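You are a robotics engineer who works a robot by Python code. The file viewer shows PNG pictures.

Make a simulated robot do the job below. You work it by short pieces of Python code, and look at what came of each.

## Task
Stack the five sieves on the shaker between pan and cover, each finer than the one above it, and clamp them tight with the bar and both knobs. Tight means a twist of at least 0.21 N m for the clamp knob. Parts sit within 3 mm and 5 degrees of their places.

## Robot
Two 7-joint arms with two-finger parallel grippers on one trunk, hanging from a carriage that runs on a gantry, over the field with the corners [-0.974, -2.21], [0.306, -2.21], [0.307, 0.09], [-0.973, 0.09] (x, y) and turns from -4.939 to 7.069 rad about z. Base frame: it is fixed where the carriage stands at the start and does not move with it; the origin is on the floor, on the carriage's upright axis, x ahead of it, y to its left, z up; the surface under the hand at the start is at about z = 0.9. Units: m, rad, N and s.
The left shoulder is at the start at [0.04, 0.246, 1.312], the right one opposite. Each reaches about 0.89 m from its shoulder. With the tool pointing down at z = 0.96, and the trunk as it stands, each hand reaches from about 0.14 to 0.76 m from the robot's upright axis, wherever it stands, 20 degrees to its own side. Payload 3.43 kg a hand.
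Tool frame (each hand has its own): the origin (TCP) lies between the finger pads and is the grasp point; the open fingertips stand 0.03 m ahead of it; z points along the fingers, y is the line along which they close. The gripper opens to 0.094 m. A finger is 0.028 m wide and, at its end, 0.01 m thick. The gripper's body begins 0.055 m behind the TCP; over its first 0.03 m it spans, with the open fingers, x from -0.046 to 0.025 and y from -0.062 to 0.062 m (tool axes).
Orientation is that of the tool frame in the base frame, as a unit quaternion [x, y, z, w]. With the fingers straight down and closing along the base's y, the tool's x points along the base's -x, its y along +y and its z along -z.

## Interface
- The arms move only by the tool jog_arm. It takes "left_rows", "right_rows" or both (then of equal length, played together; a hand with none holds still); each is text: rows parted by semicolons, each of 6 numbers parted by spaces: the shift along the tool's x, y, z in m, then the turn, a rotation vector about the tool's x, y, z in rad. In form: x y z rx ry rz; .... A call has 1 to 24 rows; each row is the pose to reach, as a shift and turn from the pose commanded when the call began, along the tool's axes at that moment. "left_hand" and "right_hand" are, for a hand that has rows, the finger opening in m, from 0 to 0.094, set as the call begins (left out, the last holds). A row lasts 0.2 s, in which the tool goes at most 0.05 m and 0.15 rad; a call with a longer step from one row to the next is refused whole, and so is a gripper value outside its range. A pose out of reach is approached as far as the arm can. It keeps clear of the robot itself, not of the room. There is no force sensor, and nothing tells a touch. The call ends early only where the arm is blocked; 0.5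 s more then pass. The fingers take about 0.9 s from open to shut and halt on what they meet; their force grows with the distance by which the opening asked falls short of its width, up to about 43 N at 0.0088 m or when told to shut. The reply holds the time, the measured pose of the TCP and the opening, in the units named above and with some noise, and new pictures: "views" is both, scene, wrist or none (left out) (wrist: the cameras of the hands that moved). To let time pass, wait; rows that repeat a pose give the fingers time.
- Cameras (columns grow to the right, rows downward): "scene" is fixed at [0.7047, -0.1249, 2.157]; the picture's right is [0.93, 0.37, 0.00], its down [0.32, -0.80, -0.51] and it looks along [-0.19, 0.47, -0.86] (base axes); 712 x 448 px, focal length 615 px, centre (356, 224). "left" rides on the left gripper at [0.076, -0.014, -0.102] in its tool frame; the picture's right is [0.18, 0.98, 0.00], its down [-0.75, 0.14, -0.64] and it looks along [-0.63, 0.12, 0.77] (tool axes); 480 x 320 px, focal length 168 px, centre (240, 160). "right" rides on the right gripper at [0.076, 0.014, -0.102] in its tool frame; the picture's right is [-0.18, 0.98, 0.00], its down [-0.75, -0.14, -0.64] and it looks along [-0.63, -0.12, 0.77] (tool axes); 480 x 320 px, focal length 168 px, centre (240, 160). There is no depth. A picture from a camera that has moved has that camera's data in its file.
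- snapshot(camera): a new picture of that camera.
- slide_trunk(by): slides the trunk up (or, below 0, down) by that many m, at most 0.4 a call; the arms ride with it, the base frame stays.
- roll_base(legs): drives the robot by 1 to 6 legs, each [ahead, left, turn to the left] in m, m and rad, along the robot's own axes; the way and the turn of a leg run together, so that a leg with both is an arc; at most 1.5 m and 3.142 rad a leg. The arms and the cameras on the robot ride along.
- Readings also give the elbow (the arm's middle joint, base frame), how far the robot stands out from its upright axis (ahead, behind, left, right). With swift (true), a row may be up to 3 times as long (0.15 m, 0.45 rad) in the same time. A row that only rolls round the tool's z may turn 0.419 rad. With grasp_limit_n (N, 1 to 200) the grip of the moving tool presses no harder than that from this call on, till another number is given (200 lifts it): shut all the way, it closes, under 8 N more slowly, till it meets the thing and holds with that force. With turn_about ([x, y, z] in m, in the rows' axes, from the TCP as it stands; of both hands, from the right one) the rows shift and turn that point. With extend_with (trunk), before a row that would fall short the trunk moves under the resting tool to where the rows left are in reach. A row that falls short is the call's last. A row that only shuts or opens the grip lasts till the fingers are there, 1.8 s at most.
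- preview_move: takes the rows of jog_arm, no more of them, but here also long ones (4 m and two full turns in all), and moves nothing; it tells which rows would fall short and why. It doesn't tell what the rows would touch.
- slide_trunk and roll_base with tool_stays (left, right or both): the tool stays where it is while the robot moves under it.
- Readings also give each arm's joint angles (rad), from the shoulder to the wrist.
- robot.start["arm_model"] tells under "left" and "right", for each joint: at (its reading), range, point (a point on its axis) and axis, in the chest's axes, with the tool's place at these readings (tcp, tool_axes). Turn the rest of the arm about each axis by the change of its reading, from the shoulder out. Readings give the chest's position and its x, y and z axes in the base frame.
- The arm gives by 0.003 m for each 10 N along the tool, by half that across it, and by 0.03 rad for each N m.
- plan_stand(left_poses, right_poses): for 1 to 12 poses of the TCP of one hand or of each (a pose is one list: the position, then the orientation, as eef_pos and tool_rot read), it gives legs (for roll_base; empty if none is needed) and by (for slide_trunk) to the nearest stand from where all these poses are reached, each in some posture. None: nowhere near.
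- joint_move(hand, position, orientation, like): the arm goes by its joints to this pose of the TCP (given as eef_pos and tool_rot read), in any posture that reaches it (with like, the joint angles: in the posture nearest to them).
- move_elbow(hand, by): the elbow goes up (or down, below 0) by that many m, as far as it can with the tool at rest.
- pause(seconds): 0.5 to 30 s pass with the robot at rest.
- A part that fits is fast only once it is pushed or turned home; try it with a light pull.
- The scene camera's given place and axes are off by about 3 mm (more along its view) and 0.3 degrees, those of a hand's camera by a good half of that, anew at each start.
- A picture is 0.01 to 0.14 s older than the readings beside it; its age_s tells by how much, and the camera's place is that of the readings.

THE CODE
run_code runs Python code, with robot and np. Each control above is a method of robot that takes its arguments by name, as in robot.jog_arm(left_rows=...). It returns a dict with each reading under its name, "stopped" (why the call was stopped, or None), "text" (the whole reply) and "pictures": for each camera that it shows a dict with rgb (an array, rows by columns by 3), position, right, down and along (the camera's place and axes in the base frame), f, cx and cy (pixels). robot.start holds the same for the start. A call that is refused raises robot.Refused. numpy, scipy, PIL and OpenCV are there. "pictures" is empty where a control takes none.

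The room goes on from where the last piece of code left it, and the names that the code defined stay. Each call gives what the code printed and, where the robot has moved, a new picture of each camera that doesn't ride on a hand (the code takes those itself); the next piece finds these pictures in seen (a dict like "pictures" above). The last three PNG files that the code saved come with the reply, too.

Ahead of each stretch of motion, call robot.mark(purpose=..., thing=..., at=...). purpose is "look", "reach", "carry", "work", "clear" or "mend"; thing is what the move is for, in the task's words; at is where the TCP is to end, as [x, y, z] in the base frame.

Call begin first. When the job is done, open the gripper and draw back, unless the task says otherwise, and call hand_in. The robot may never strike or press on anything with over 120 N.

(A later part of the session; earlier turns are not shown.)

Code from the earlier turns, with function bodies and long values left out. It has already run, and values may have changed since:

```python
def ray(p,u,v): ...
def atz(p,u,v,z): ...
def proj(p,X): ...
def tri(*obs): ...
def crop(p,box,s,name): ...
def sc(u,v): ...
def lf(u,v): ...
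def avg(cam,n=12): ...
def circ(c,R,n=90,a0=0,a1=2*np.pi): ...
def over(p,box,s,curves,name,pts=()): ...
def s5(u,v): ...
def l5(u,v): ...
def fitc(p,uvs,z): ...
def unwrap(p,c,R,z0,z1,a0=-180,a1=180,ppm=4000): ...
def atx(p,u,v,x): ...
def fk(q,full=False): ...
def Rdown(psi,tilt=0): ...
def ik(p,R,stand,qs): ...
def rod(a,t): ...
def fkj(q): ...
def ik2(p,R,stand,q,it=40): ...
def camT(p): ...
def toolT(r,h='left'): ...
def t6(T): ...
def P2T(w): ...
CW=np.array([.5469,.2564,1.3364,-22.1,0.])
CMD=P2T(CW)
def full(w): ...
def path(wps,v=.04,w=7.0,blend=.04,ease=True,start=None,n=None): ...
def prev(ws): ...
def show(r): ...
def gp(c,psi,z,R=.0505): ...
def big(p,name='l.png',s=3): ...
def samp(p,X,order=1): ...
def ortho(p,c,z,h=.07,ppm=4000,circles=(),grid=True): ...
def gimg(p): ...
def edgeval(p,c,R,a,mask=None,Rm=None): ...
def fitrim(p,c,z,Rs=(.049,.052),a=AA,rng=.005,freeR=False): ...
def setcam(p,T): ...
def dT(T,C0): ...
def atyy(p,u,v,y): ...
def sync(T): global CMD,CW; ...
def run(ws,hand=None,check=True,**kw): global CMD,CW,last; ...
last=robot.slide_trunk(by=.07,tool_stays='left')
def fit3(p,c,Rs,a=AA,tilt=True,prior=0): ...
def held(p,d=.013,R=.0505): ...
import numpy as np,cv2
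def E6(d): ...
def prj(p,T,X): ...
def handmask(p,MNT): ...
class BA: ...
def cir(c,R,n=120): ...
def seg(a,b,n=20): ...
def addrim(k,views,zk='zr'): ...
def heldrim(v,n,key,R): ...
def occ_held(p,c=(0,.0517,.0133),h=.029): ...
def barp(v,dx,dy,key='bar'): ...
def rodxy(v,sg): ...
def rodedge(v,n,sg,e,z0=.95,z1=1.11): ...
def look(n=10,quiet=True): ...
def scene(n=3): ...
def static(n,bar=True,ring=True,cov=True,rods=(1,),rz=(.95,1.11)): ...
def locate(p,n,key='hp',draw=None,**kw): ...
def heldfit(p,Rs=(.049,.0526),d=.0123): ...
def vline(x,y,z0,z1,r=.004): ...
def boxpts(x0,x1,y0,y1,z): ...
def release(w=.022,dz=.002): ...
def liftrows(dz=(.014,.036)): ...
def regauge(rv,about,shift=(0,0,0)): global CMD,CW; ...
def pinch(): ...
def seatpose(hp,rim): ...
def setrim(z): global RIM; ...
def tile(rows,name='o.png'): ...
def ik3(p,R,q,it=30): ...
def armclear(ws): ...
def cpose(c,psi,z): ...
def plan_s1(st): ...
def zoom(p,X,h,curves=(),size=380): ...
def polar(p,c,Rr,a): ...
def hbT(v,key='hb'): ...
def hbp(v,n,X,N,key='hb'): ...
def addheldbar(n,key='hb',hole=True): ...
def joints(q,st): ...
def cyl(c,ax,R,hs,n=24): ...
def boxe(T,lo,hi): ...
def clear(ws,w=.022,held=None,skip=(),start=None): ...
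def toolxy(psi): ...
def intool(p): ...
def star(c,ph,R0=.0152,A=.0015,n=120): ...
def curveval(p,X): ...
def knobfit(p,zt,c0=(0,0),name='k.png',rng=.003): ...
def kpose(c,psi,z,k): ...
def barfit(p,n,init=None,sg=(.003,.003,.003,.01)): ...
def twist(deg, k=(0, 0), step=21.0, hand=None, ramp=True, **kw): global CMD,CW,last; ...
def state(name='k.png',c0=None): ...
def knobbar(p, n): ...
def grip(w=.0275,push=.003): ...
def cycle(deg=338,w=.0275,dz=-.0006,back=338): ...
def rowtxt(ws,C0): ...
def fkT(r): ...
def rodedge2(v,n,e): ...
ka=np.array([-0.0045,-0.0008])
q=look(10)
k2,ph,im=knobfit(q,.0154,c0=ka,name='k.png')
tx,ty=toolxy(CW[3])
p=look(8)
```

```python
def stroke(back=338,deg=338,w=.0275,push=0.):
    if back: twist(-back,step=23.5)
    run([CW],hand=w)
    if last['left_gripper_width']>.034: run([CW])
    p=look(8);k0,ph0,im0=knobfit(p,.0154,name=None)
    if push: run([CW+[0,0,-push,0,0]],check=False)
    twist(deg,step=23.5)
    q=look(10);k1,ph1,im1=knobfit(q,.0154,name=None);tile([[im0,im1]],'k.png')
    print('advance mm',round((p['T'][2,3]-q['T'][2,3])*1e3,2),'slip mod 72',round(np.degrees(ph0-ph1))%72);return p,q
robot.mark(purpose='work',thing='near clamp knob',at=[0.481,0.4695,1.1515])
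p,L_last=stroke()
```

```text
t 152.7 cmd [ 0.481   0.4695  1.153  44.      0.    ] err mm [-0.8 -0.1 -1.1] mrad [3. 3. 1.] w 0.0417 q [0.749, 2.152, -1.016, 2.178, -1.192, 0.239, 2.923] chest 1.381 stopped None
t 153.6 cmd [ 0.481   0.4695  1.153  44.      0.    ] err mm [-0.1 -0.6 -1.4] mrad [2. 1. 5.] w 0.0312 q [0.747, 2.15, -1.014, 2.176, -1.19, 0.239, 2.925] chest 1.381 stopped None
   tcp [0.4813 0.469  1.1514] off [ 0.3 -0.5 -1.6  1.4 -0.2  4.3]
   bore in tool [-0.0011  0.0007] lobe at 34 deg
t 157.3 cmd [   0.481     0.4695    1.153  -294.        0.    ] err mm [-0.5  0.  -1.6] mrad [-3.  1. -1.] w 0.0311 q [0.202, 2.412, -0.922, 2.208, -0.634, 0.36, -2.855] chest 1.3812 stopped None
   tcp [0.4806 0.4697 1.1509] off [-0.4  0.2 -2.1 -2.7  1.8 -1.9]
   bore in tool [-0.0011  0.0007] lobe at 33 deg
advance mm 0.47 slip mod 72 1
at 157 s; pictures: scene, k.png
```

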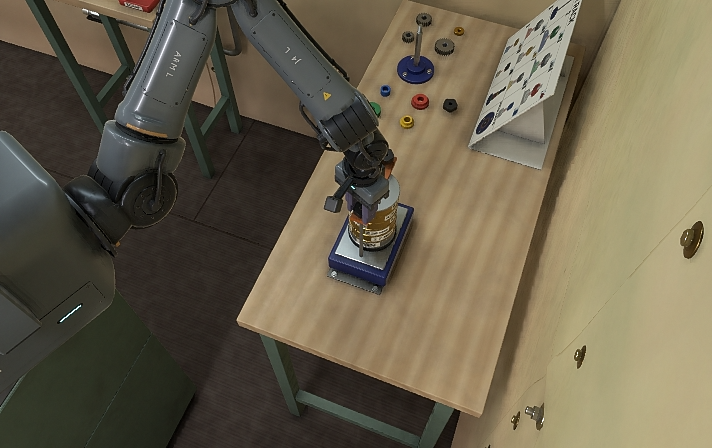

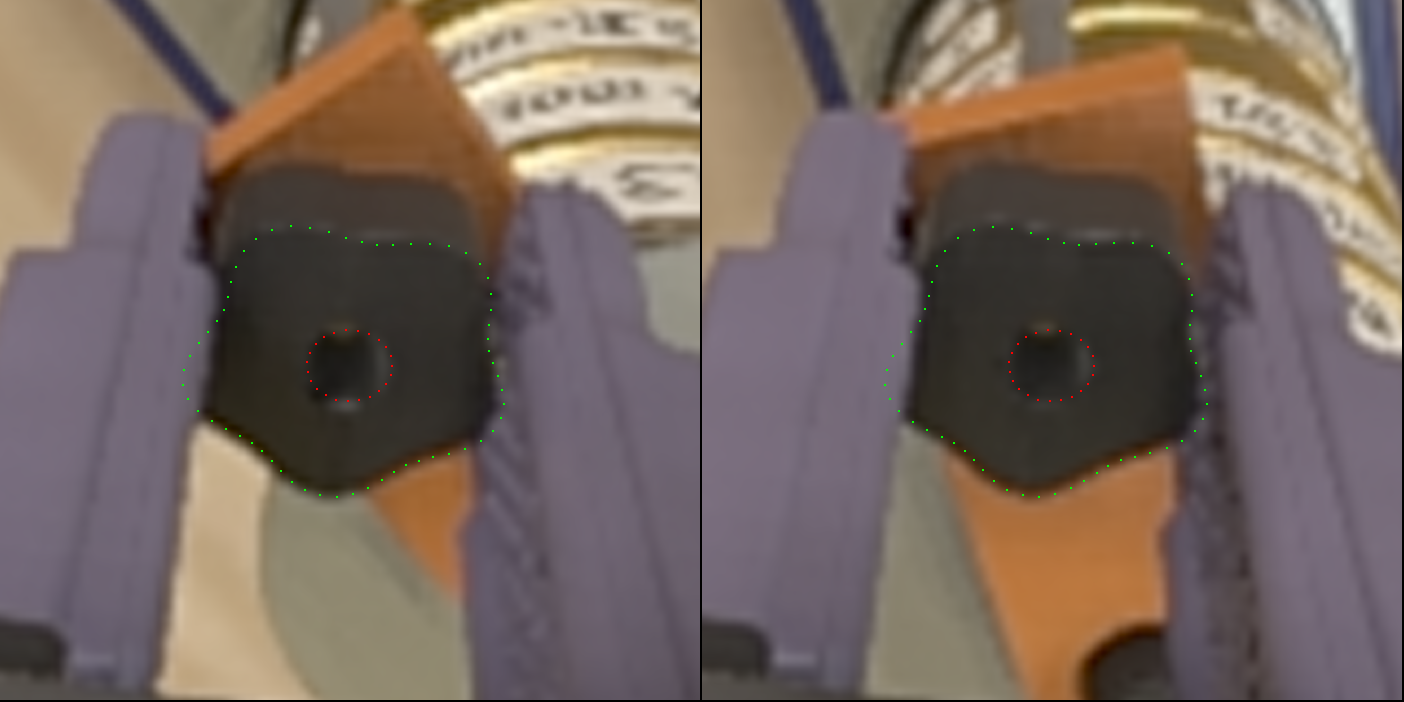

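```python
robot.mark(purpose='work',thing='near clamp knob',at=[0.481,0.4695,1.150])
p,L_last=cycle(dz=0.)
```

```text
t 158.0 cmd [   0.481     0.4695    1.1509 -294.        0.    ] err mm [-0.1  1.1 -0.9] mrad [-4.  2. -1.] w 0.042 q [0.201, 2.409, -0.923, 2.208, -0.634, 0.358, -2.857] chest 1.3813 stopped None
t 161.6 cmd [ 0.481   0.4695  1.1509 44.      0.    ] err mm [ 0.   1.2 -0.5] mrad [0. 0. 1.] w 0.042 q [0.756, 2.147, -1.025, 2.173, -1.19, 0.234, 2.918] chest 1.3813 stopped None
t 162.4 cmd [ 0.481   0.4695  1.1509 44.      0.    ] err mm [ 0.5  1.3 -2. ] mrad [0. 0. 1.] w 0.0318 q [0.756, 2.147, -1.026, 2.173, -1.189, 0.234, 2.918] chest 1.3813 stopped None
   tcp [0.4813 0.4703 1.1498] off [ 0.3  0.8 -1.1 -0.8 -0.7  1.5]
   bore in tool [-0.0009  0.0008] lobe at 15 deg
t 166.0 cmd [   0.481     0.4695    1.1509 -294.        0.    ] err mm [ 0.6 -0.2 -1.8] mrad [-2. -1.  1.] w 0.0318 q [0.202, 2.407, -0.923, 2.211, -0.634, 0.347, -2.85] chest 1.3811 stopped None
   tcp [0.4816 0.4699 1.1484] off [ 0.6  0.4 -2.5  0.2 -2.1  1.8]
   bore in tool [-0.001   0.0009] lobe at 14 deg
advance mm 1.4 slip mod 72 1
at 166 s; pictures: scene, k.png
```

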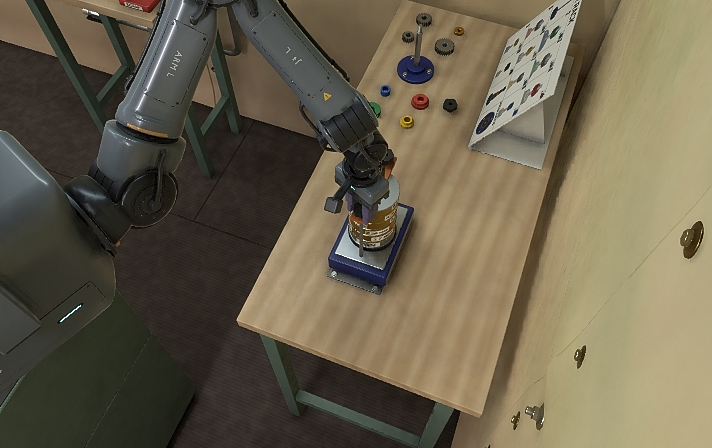

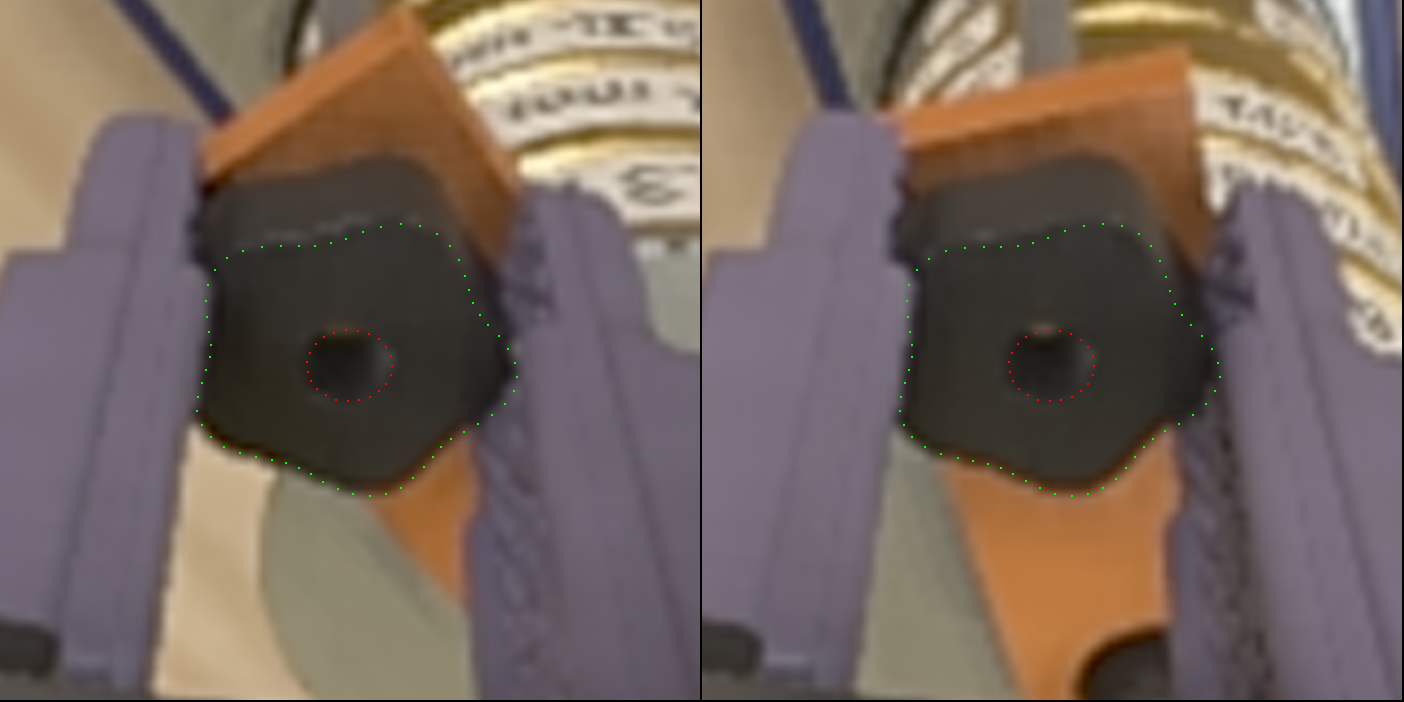

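```python
robot.mark(purpose='work',thing='near clamp knob',at=[0.481,0.4695,1.148])
p,L_last=cycle(dz=0.0005)
```

```text
t 166.8 cmd [   0.481     0.4695    1.1489 -294.        0.    ] err mm [ 0.5 -0.1  0.2] mrad [ 3. -1. -1.] w 0.0415 q [0.202, 2.407, -0.923, 2.211, -0.634, 0.347, -2.852] chest 1.3813 stopped None
t 170.5 cmd [ 0.481   0.4695  1.1489 44.      0.    ] err mm [ 0.2  0.2 -0.1] mrad [2. 1. 7.] w 0.0415 q [0.754, 2.143, -1.026, 2.173, -1.19, 0.23, 2.923] chest 1.3813 stopped None
t 171.4 cmd [ 0.481   0.4695  1.1489 44.      0.    ] err mm [ 0.6 -0.4 -0.3] mrad [1. 3. 5.] w 0.0318 q [0.754, 2.143, -1.028, 2.173, -1.187, 0.23, 2.923] chest 1.3812 stopped None
   tcp [0.4816 0.4696 1.1479] off [ 0.6  0.1 -1.  -0.1  0.7  5.2]
   bore in tool [-0.0011  0.0007] lobe at 66 deg
t 175.0 cmd [   0.481     0.4695    1.1489 -294.        0.    ] err mm [ 0.2  1.4 -0.7] mrad [ 0.  0. -4.] w 0.0318 q [0.197, 2.407, -0.923, 2.211, -0.63, 0.347, -2.854] chest 1.3813 stopped None
   tcp [0.4812 0.4704 1.1474] off [ 0.2  0.9 -1.5  0.8 -0.2 -3.4]
   bore in tool [-0.0012  0.0006] lobe at 65 deg
advance mm 0.46 slip mod 72 1
at 175 s; pictures: scene, k.png
```

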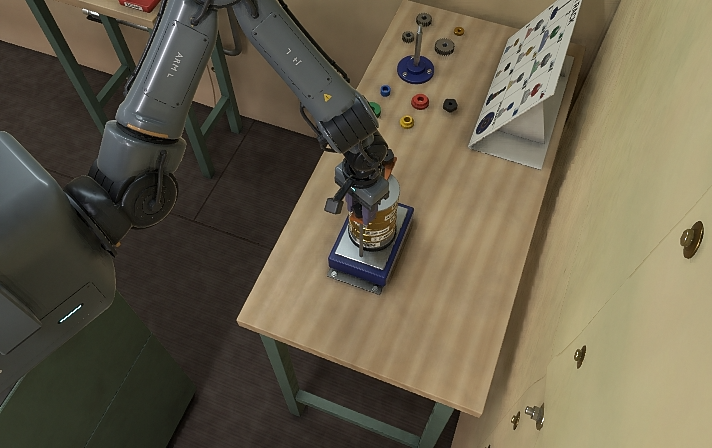

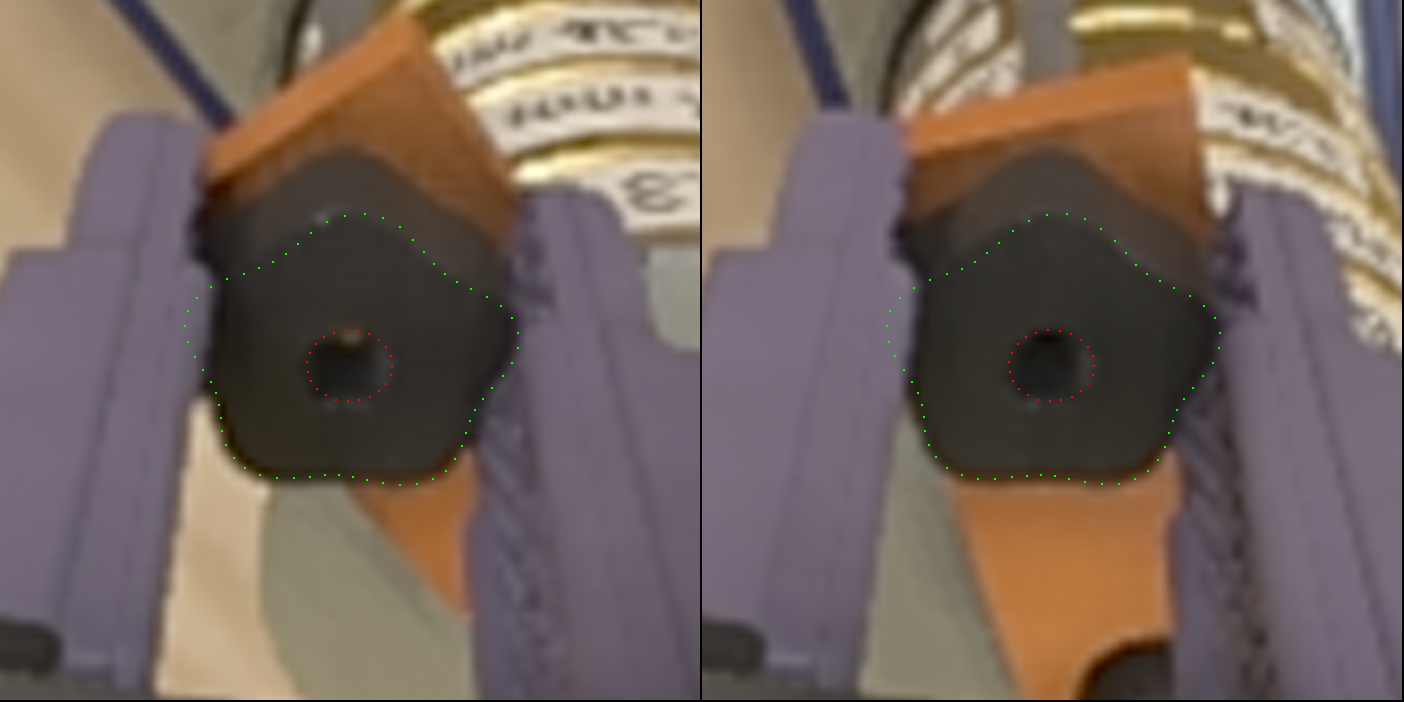

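```python
def yawerr(p):
    R=CMD[:3,:3].T@p['T'][:3,:3];return np.arctan2(R[1,0]-R[0,1],R[0,0]+R[1,1])
def regrip(back,w=.0275,dz=.0003):
    z=L_last['T'][2,3]+dz
    st=np.r_[CW[:2],z,CW[3],0];run([st],hand=.042,check=False)
    if last['left_gripper_width']<.038: run([st])
    twist(-back,step=23.5)
    run([CW],hand=w)
    if last['left_gripper_width']>.034: run([CW])
    return look(8)
def seg(deg,p,step=23.5):
    k0,ph0,im0=knobfit(p,.0154,name=None)
    twist(deg,step=step)
    q=look(10);k1,ph1,im1=knobfit(q,.0154,name=None);tile([[im0,im1]],'k.png')
    s=(round(np.degrees(ph0-ph1))+36)%72-36
    print('advance mm',round((p['T'][2,3]-q['T'][2,3])*1e3,2),'slip',s,'yaw lag mrad',round(yawerr(q)*1e3,1));return q,s
robot.mark(purpose='work',thing='near clamp knob',at=[0.481,0.4695,1.147])
p=regrip(338)
L_last,s=seg(169,p)
if abs(s)<4 and yawerr(L_last)>-.009:
    L_last,s=seg(169,L_last)
```

```text
t 175.8 cmd [   0.481     0.4695    1.1477 -294.        0.    ] err mm [-0.5  1.  -0. ] mrad [0. 0. 3.] w 0.0416 q [0.199, 2.407, -0.923, 2.211, -0.632, 0.347, -2.848] chest 1.3813 stopped None
t 179.6 cmd [ 0.481   0.4695  1.1477 44.      0.    ] err mm [ 0.5 -1.7 -0.7] mrad [4. 1. 3.] w 0.0416 q [0.749, 2.14, -1.025, 2.175, -1.189, 0.227, 2.925] chest 1.3813 stopped None
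t 180.4 cmd [ 0.481   0.4695  1.1477 44.      0.    ] err mm [ 0.4 -1.6 -0.7] mrad [-6. -2.  1.] w 0.031 q [0.754, 2.145, -1.033, 2.173, -1.178, 0.232, 2.918] chest 1.3813 stopped None
   tcp [0.4817 0.4687 1.1464] off [ 0.7 -0.8 -1.3 -5.5 -2.7  0.3]
   bore in tool [-0.0022  0.0007] lobe at 44 deg
t 182.7 cmd [   0.481     0.4695    1.1477 -125.        0.    ] err mm [ 1.6  1.1 -1.1] mrad [2. 5. 2.] w 0.0309 q [0.494, 2.243, -0.951, 2.187, -0.963, 0.288, 0.017] chest 1.3809 stopped None
   tcp [0.4818 0.4704 1.1466] off [ 0.8  0.9 -1.2  1.4  3.9  1.9]
   bore in tool [-0.0028  0.0004] lobe at 41 deg
advance mm -0.11 slip 3 yaw lag mrad -1.9
   bore in tool [-0.0028  0.0004] lobe at 41 deg
t 185.1 cmd [   0.481     0.4695    1.1477 -294.        0.    ] err mm [ 0.9  1.1 -0.6] mrad [ 1. -4. 15.] w 0.0316 q [0.201, 2.407, -0.927, 2.21, -0.628, 0.347, -2.84] chest 1.381 stopped None
   tcp [0.4814 0.4708 1.147 ] off [ 0.4  1.3 -0.8 -0.3 -4.1 13.9]
   bore in tool [-0.0004 -0.    ] lobe at 29 deg
advance mm -0.42 slip 12 yaw lag mrad -13.9
at 185 s; pictures: scene, k.png
```

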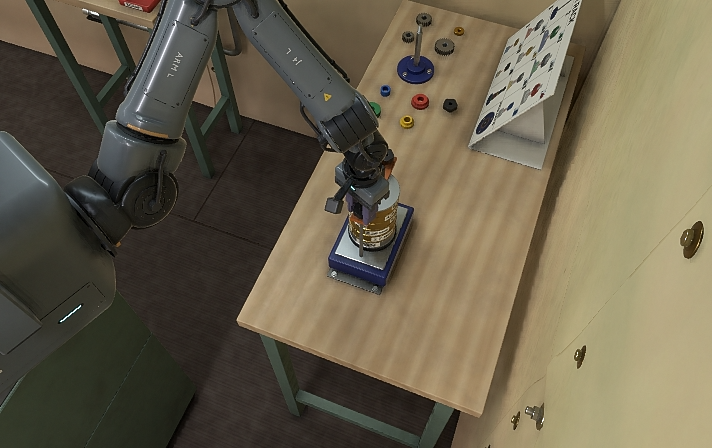

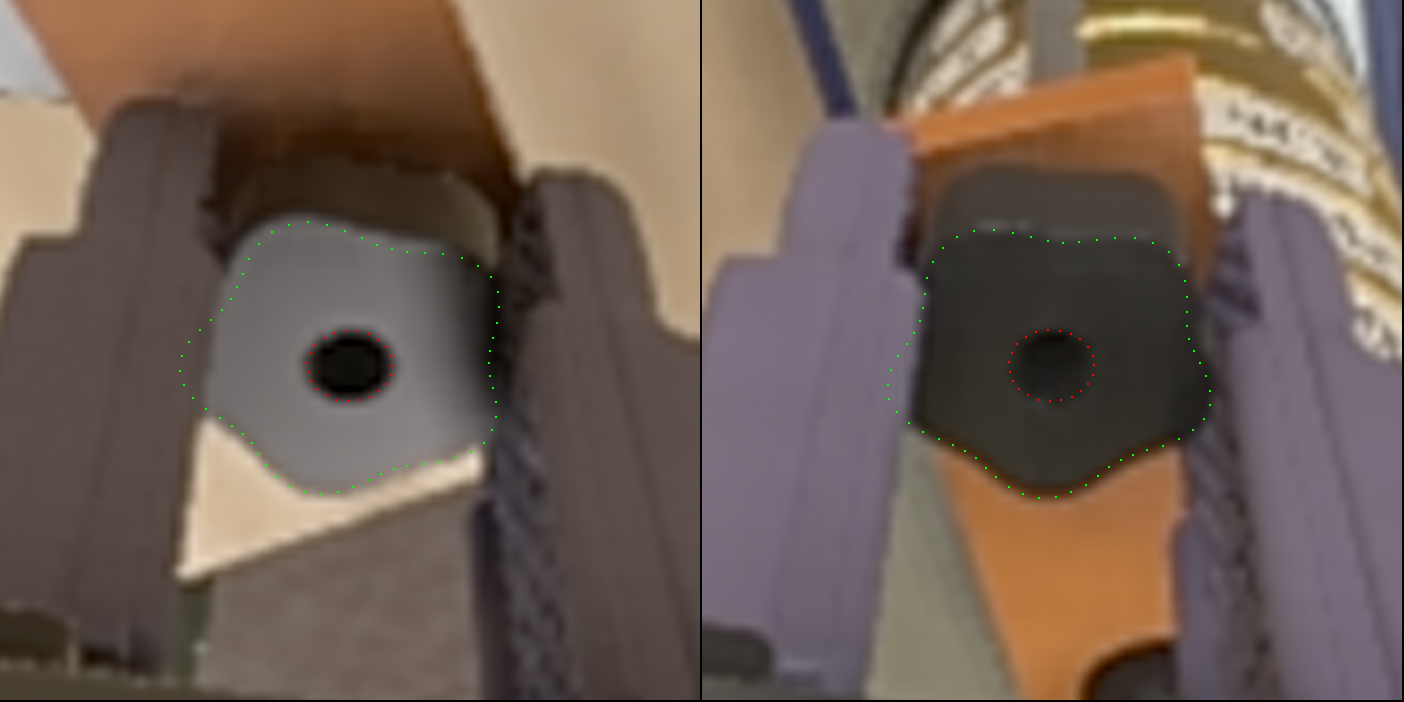

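```python
q=look(16);print('lag',yawerr(q))
def sm(t): t=np.clip(t,0,1);return t*t*(3-2*t)
N=19;i=np.arange(1,N+1)
wt=np.ones(N);wt[0]=wt[-1]=.55
psi=CW[3]+np.cumsum(wt)/wt.sum()*(69-CW[3])
z=1.1477+0.036*(sm(i/5.5)-sm((i-13)/6.));z[-1]=1.147
s=sm((i-4)/10.)
ws=np.stack([CW[0]+(0.4813-CW[0])*s,CW[1]+(0.6092-CW[1])*s,z,psi,0*z],-1)
print(np.round(ws,4))
print(prev(ws))
```

```text
tcp [0.4814 0.4708 1.147 ] off [ 0.4  1.3 -0.8 -0.3 -4.1 13.9]
lag -0.013946825922470707
[[   0.481     0.4695    1.1508 -282.9696    0.    ]
 [   0.481     0.4695    1.1585 -262.9144    0.    ]
 [   0.481     0.4695    1.1681 -242.8591    0.    ]
 [   0.481     0.4695    1.1771 -222.8039    0.    ]
 [   0.481     0.4734    1.1829 -202.7486    0.    ]
 [   0.481     0.484     1.1837 -182.6934    0.    ]
 [   0.4811    0.4997    1.1837 -162.6381    0.    ]
 [   0.4811    0.5187    1.1837 -142.5829    0.    ]
 [   0.4812    0.5394    1.1837 -122.5276    0.    ]
 [   0.4812    0.56      1.1837 -102.4724    0.    ]
 [   0.4812    0.579     1.1837  -82.4171    0.    ]
 [   0.4813    0.5947    1.1837  -62.3619    0.    ]
 [   0.4813    0.6053    1.1837  -42.3066    0.    ]
 [   0.4813    0.6092    1.181   -22.2514    0.    ]
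 [   0.4813    0.6092    1.1744   -2.1961    0.    ]
 [   0.4813    0.6092    1.1657   17.8591    0.    ]
 [   0.4813    0.6092    1.157    37.9144    0.    ]
 [   0.4813    0.6092    1.1504   57.9696    0.    ]
 [   0.4813    0.6092    1.147    69.        0.    ]]
every row is in reach
at 185 s; pictures: scene
```

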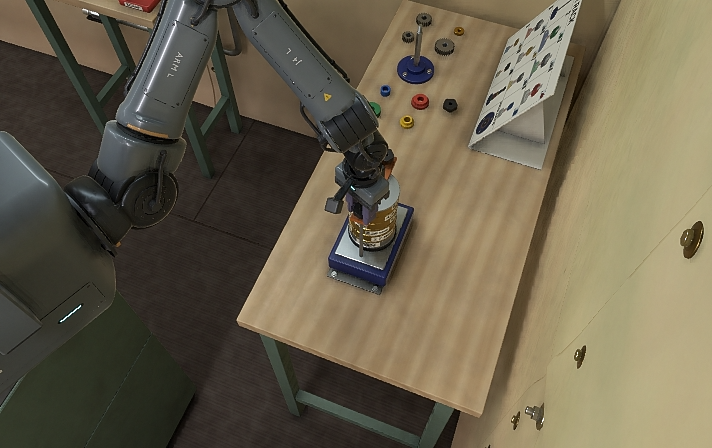

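```python
robot.mark(purpose='clear',thing='near clamp knob',at=[0.481,0.4695,1.1477])
run([CW],hand=.046,check=False)
if last['left_gripper_width']<.042: run([CW])
pA=look(6);knobfit(pA,.0154,name='a.png')
robot.mark(purpose='reach',thing='far clamp knob',at=[0.4813,0.6092,1.147])
run(ws,swift=True,check=False)
p=look(8);knobfit(p,.0154,name='k.png');print([l for l in last['text'].split('\n') if 'allow' in l])
big(p)
```

```text
t 185.9 cmd [   0.481     0.4695    1.1477 -294.        0.    ] err mm [ 0.2  1.3 -1.2] mrad [ 1. -4.  6.] w 0.0462 q [0.201, 2.409, -0.929, 2.213, -0.627, 0.346, -2.848] chest 1.381 stopped None
   tcp [0.4805 0.4702 1.1466] off [-0.5  0.7 -1.2  0.  -2.6  5.2]
   bore in tool [-0.0014 -0.001 ] lobe at 28 deg
t 190.2 cmd [ 0.4813  0.6092  1.147  69.      0.    ] err mm [-1.2 -0.8 -1.2] mrad [-3. -2.  7.] w 0.0464 q [0.899, 2.14, -1.244, 1.758, -1.25, 0.29, 2.892] chest 1.3818 stopped None
   tcp [0.4802 0.609  1.1455] off [-1.1 -0.2 -1.5 -2.4 -0.4  6.7]
   bore in tool [-0.0028 -0.0005] lobe at 30 deg
["left joints allow a turn about the tool's z of: [6.283, -0.175]"]
at 190 s; pictures: scene, a.png, k.png, l.png
```

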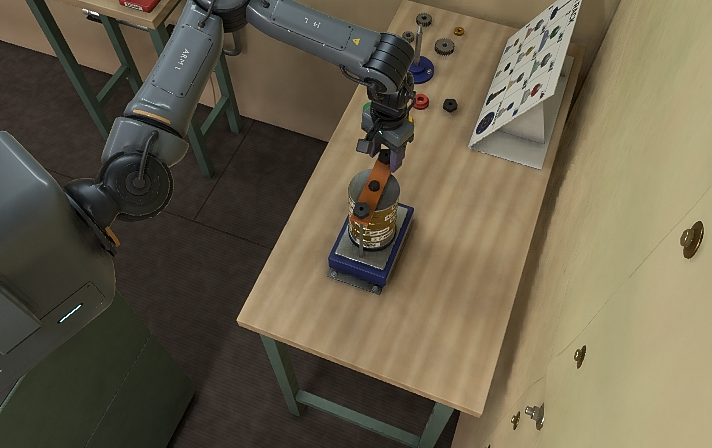

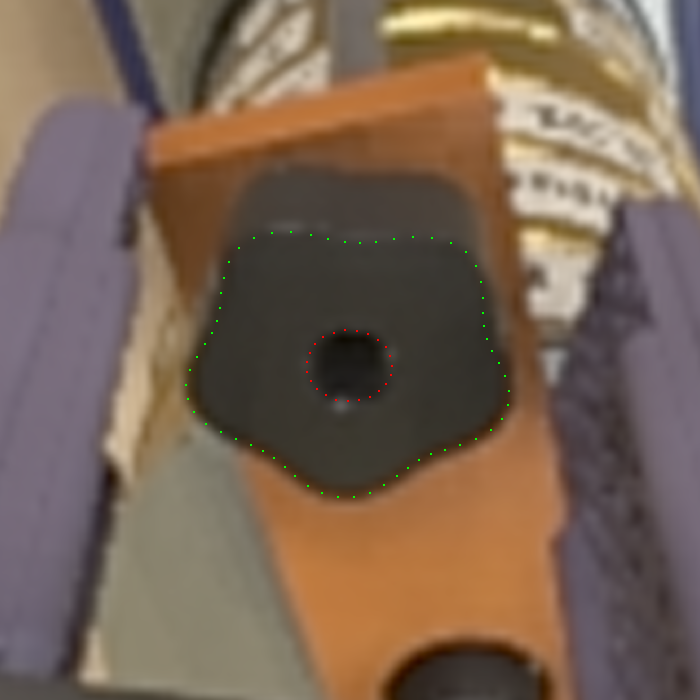

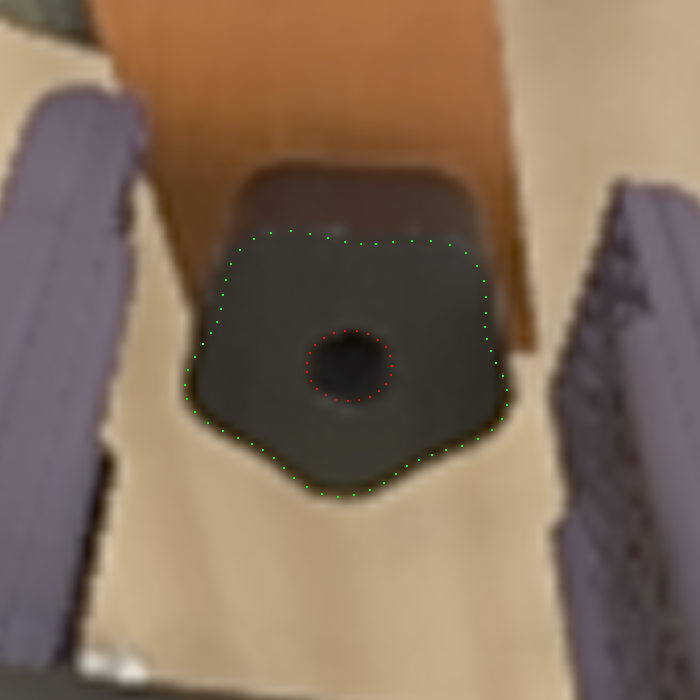

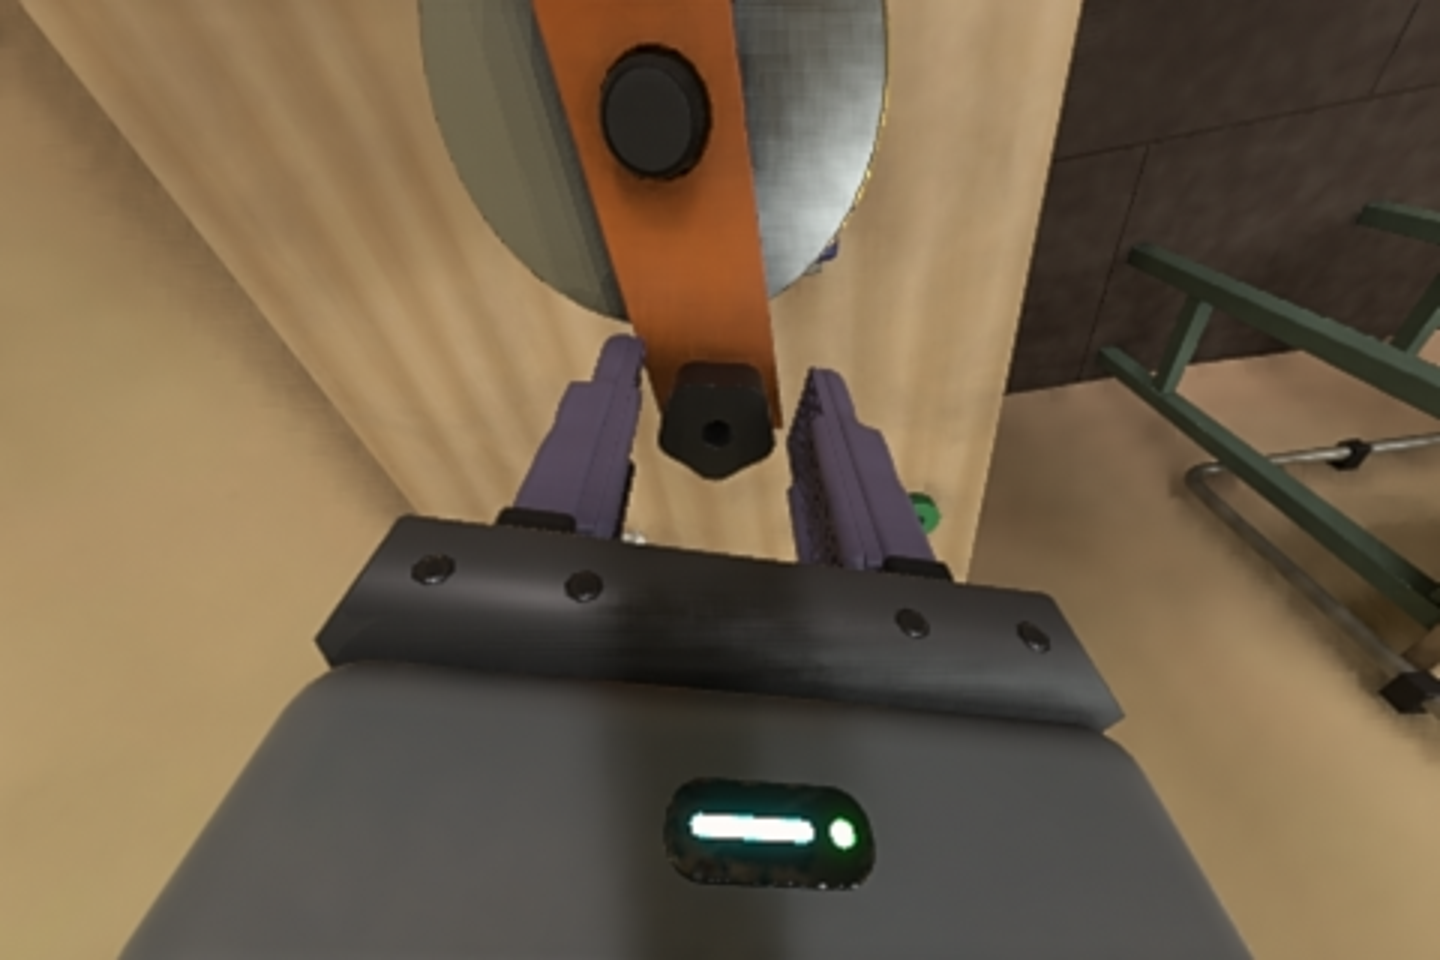

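```python
robot.mark(purpose='work',thing='far clamp knob',at=[0.4813,0.6092,1.146])
run([CW],hand=.0275)
if last['left_gripper_width']>.034: run([CW])
L_last=look(8)
for d in (113,113,112):
    L_last,s=seg(d,L_last)
    if abs(s)>=5 or yawerr(L_last)<-.009: break
```

```text
t 190.9 cmd [ 0.4813  0.6092  1.147  69.      0.    ] err mm [ 0.8 -0.1  0.1] mrad [ 0.  0. -2.] w 0.0315 q [0.897, 2.14, -1.241, 1.756, -1.25, 0.29, 2.883] chest 1.3817 stopped None
   tcp [0.4816 0.61   1.1465] off [ 0.3  0.8 -0.5 -0.7 -0.2 -1. ]
   bore in tool [-0.0022 -0.0002] lobe at 29 deg
t 192.5 cmd [  0.4813   0.6092   1.147  -44.       0.    ] err mm [ 0.8  0.  -0.2] mrad [ 2. -1.  1.] w 0.0315 q [0.593, 2.215, -1.182, 1.796, -0.99, 0.408, 1.011] chest 1.3817 stopped None
   tcp [0.4813 0.6093 1.1464] off [ 0.   0.1 -0.6  0.2 -0.1  1.8]
   bore in tool [-0.0021  0.0001] lobe at 29 deg
advance mm 0.12 slip 0 yaw lag mrad -1.8
   bore in tool [-0.0021  0.0001] lobe at 29 deg
t 194.1 cmd [   0.4813    0.6092    1.147  -157.        0.    ] err mm [-0.4 -0.4 -2.6] mrad [-1.  4. 11.] w 0.0316 q [0.248, 2.323, -1.166, 1.836, -0.621, 0.518, -0.792] chest 1.3817 stopped None
   tcp [0.4808 0.6094 1.1452] off [-0.5  0.2 -1.8 -0.8  2.4 12.1]
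   bore in tool [-0.0019  0.0005] lobe at 26 deg
advance mm 1.16 slip 3 yaw lag mrad -12.1
at 194 s; pictures: scene, k.png
```

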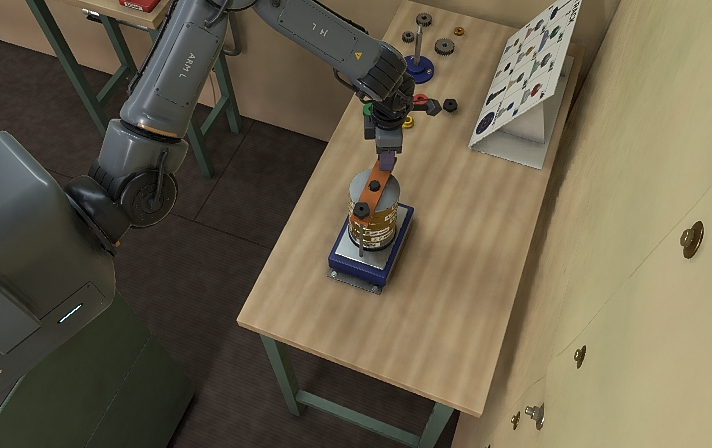

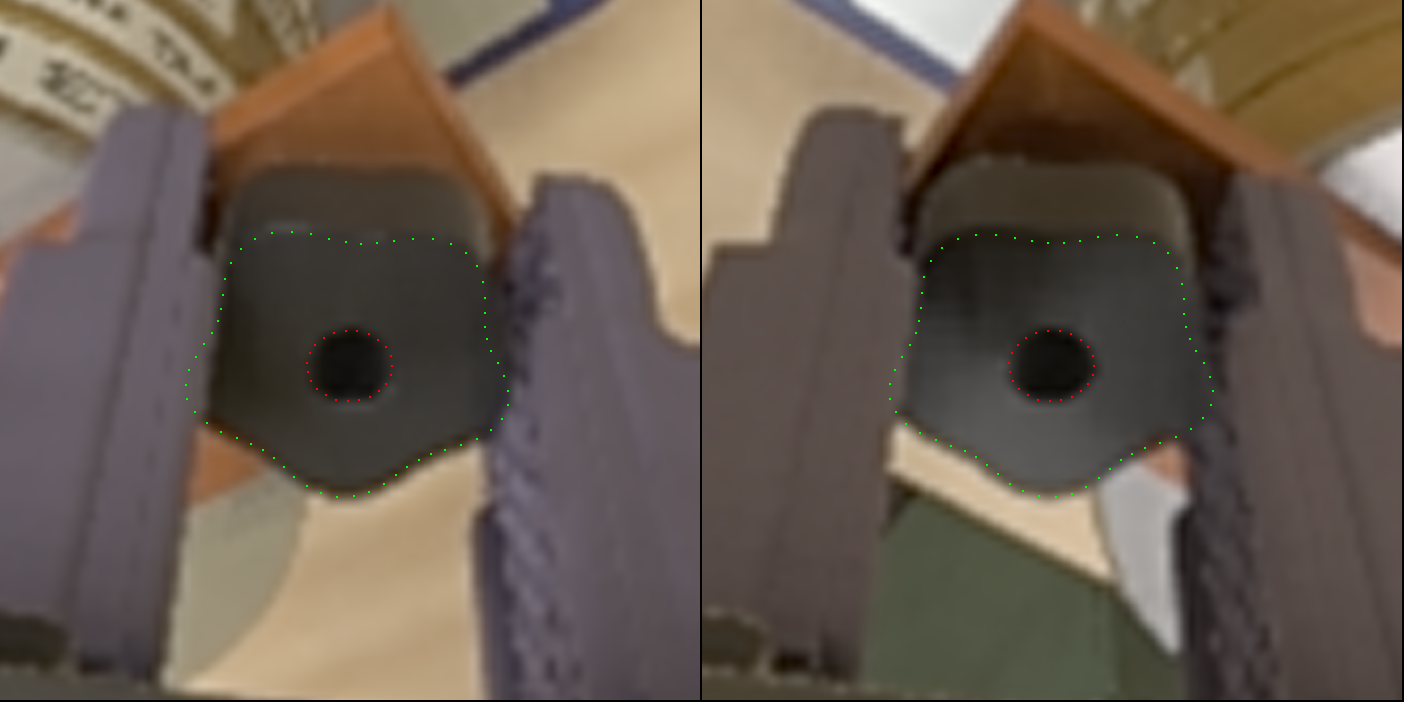

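```python
robot.mark(purpose='work',thing='far clamp knob',at=[0.4813,0.6092,1.146])
L_last,s=seg(20,L_last,step=12)
```

```text
bore in tool [-0.0019  0.0005] lobe at 26 deg
t 195.1 cmd [   0.4813    0.6092    1.147  -177.        0.    ] err mm [ 0.4  2.3 -1.2] mrad [0. 0. 8.] w 0.0317 q [0.183, 2.344, -1.168, 1.843, -0.541, 0.532, -1.112] chest 1.3817 stopped None
   tcp [0.4813 0.6104 1.1455] off [ 0.   1.2 -1.5  0.5  0.5  5.8]
   bore in tool [-0.0027  0.0004] lobe at 5 deg
advance mm -0.29 slip 21 yaw lag mrad -5.8
at 195 s; pictures: scene, k.png
```

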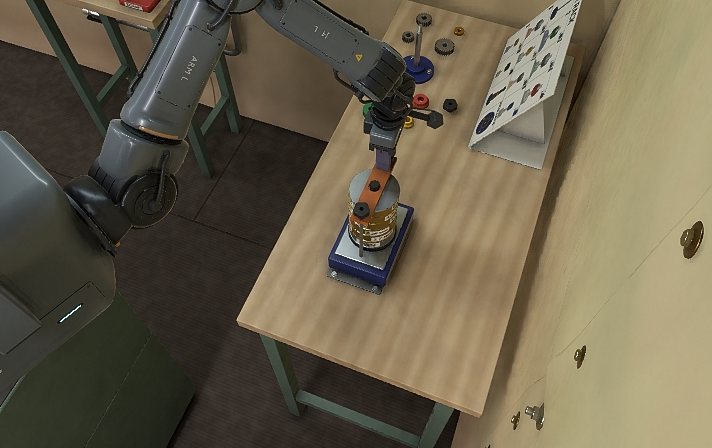

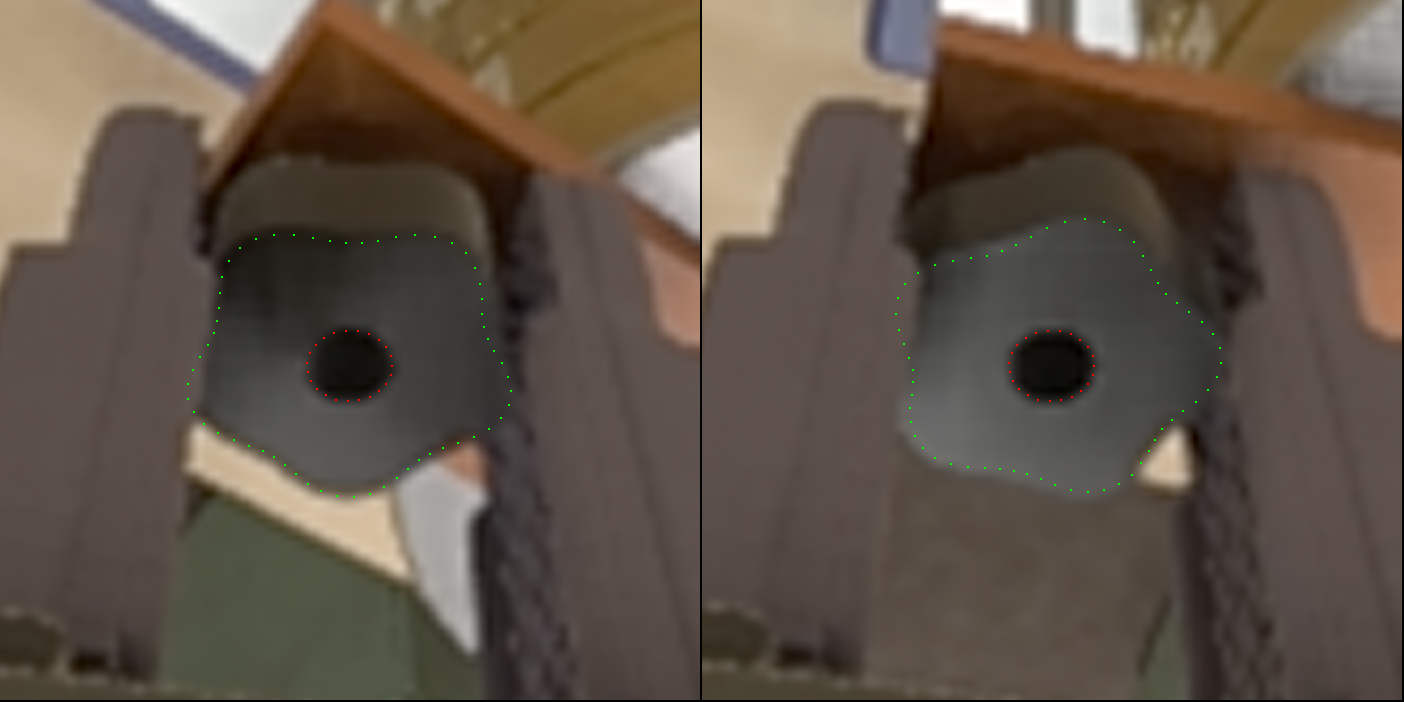

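```python
robot.mark(purpose='work',thing='far clamp knob',at=[0.4813,0.6092,1.146])
run([CW],hand=.02,check=False)
p=look(8)
L_last,s=seg(50,p,step=12)
```

```text
t 195.9 cmd [   0.4813    0.6092    1.147  -177.        0.    ] err mm [ 0.4  2.4 -1.2] mrad [0. 0. 6.] w 0.0314 q [0.183, 2.344, -1.168, 1.843, -0.541, 0.532, -1.112] chest 1.3817 stopped None
   tcp [0.4813 0.6105 1.1455] off [ 0.   1.3 -1.5  0.5  0.5  5. ]
   bore in tool [-0.0026  0.0004] lobe at 5 deg
t 197.6 cmd [   0.4813    0.6092    1.147  -227.        0.    ] err mm [-0.5  2.1 -1.1] mrad [ 0.  0. 24.] w 0.0309 q [0.026, 2.398, -1.189, 1.855, -0.337, 0.56, -1.874] chest 1.3817 stopped None
   tcp [0.4812 0.6117 1.1459] off [-0.1  2.5 -1.1  1.9  0.8 24.4]
   bore in tool [-0.0011  0.0005] lobe at 30 deg
advance mm -0.4 slip -25 yaw lag mrad -24.4
at 198 s; pictures: scene, k.png
```

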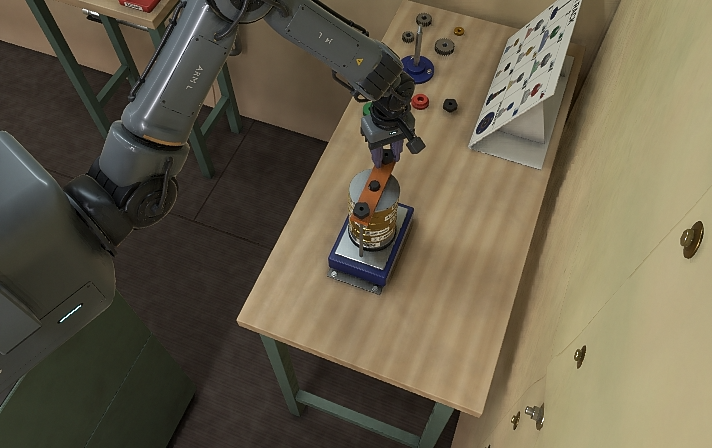

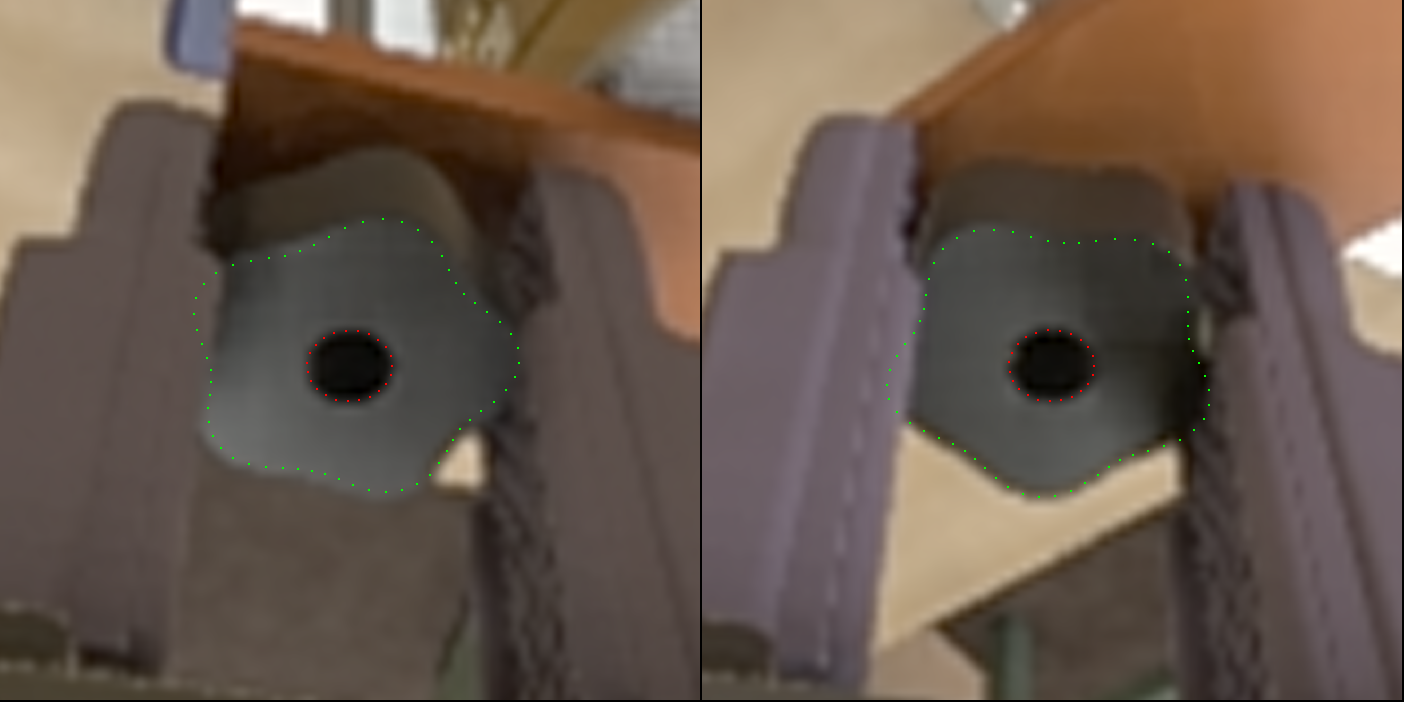

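```python
robot.mark(purpose='clear',thing='far clamp knob',at=[0.4813,0.6092,1.147])
run([CW],hand=.046,check=False)
if last['left_gripper_width']<.042: run([CW])
pB=look(6);knobfit(pB,.0154,name='a.png')
ws=path([[0.4813,0.6092,1.186,-229,0],[0.481,0.4695,1.186,-239,0],[0.481,0.4695,1.1475,-241,0]],v=.03,blend=.015)
print(np.round(ws,4))
robot.mark(purpose='reach',thing='near clamp knob',at=[0.481,0.4695,1.1475])
run(ws)
p=look(8);knobfit(p,.0154,name='k.png');print([l for l in last['text'].split('\n') if 'allow' in l])
```

```text
t 198.4 cmd [   0.4813    0.6092    1.147  -227.        0.    ] err mm [-0.4  1.6 -0.4] mrad [ 1.  2. -1.] w 0.046 q [0.023, 2.402, -1.189, 1.857, -0.332, 0.564, -1.895] chest 1.3818 stopped None
   tcp [0.4807 0.6111 1.147 ] off [-0.6  1.9 -0.   0.7  1.3 -0. ]
   bore in tool [-0.0006  0.0004] lobe at 29 deg
[[   0.4813    0.6092    1.1597 -227.6516    0.    ]
 [   0.4813    0.6039    1.1835 -229.248     0.    ]
 [   0.4812    0.5765    1.186  -231.3443    0.    ]
 [   0.4812    0.5485    1.186  -233.3454    0.    ]
 [   0.4811    0.5205    1.186  -235.3465    0.    ]
 [   0.481     0.4926    1.186  -237.3476    0.    ]
 [   0.481     0.4699    1.1754 -239.5196    0.    ]
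 [   0.481     0.4695    1.1568 -240.5159    0.    ]
 [   0.481     0.4695    1.1475 -241.        0.    ]]
t 200.7 cmd [   0.481     0.4695    1.1475 -241.        0.    ] err mm [ 2.   0.7 -2.5] mrad [ 1.  2. -0.] w 0.046 q [0.391, 2.29, -0.935, 2.194, -0.857, 0.307, -1.984] chest 1.382 stopped None
   tcp [0.4821 0.4704 1.1456] off [ 1.1  0.9 -1.9  0.1  1.8 -0.5]
   bore in tool [-0.0018  0.0006] lobe at 10 deg
["left joints allow a turn about the tool's z of: [1.047, -5.061]"]
at 201 s; pictures: scene, a.png, k.png
```

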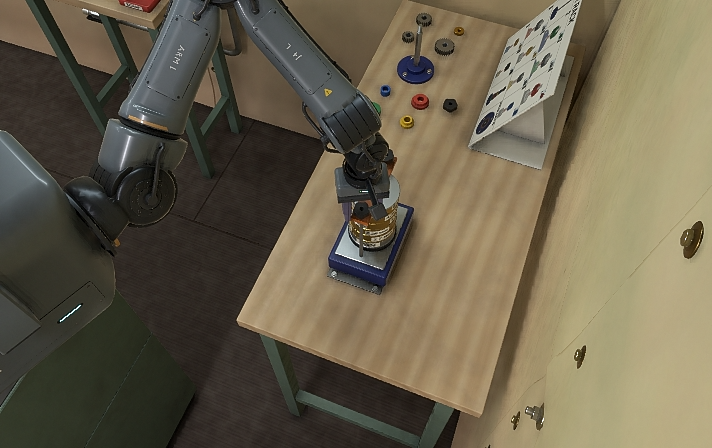

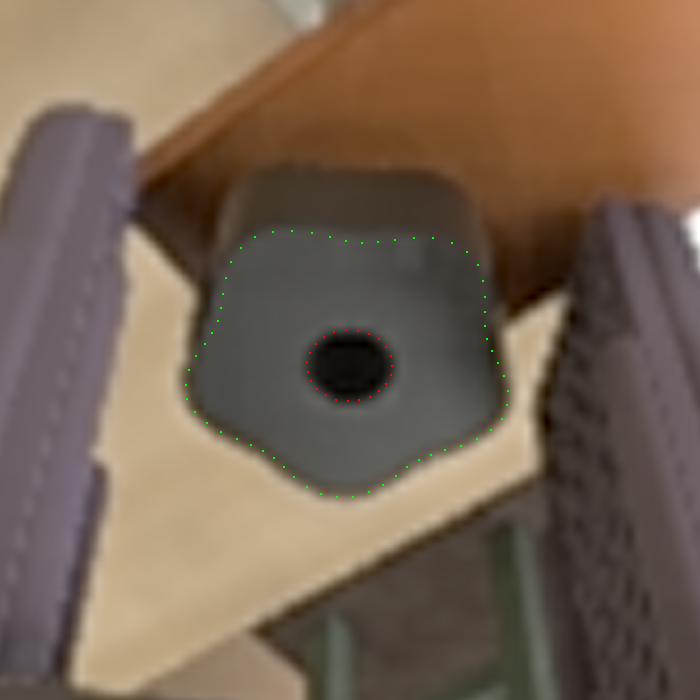

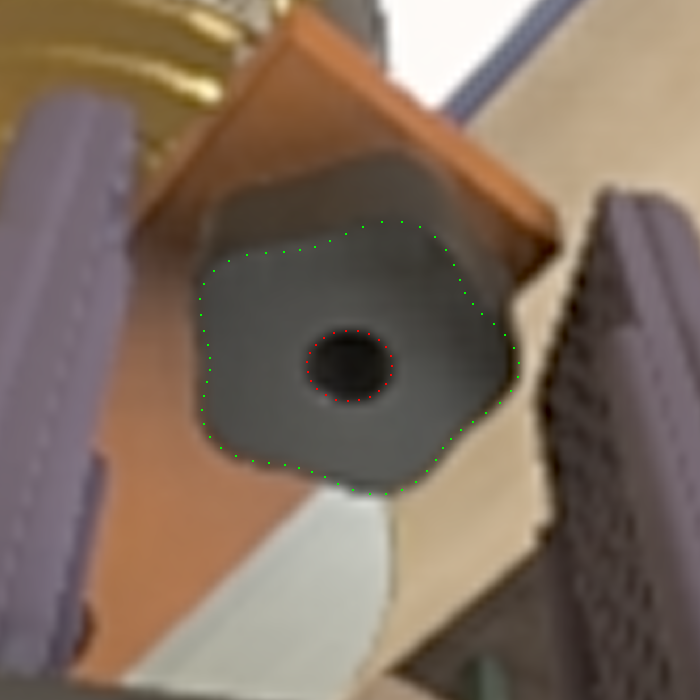

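```python
robot.mark(purpose='work',thing='near clamp knob',at=[0.481,0.4695,1.1475])
run([CW],hand=.02,check=False)
if last['left_gripper_width']>.034: run([CW])
p=look(8)
L_last,s=seg(20,p,step=12)
```

```text
t 201.8 cmd [   0.481     0.4695    1.1475 -241.        0.    ] err mm [ 1.5  0.5 -2.6] mrad [-1.  3. -0.] w 0.0313 q [0.391, 2.29, -0.935, 2.194, -0.857, 0.309, -1.984] chest 1.382 stopped None
   tcp [0.4817 0.4702 1.1455] off [ 0.7  0.7 -2.  -1.4  3.2 -0.5]
   bore in tool [-0.0016  0.0002] lobe at 7 deg
t 203.2 cmd [   0.481     0.4695    1.1475 -261.        0.    ] err mm [ 1.6  1.  -2.4] mrad [ 3.  3. 19.] w 0.0314 q [0.354, 2.311, -0.929, 2.196, -0.822, 0.314, -2.304] chest 1.3819 stopped None
   tcp [0.4815 0.4707 1.1458] off [ 0.5  1.2 -1.7  3.2  3.  19.4]
   bore in tool [-0.001   0.0003] lobe at 65 deg
advance mm -0.27 slip 14 yaw lag mrad -19.4
at 203 s; pictures: scene, k.png
```

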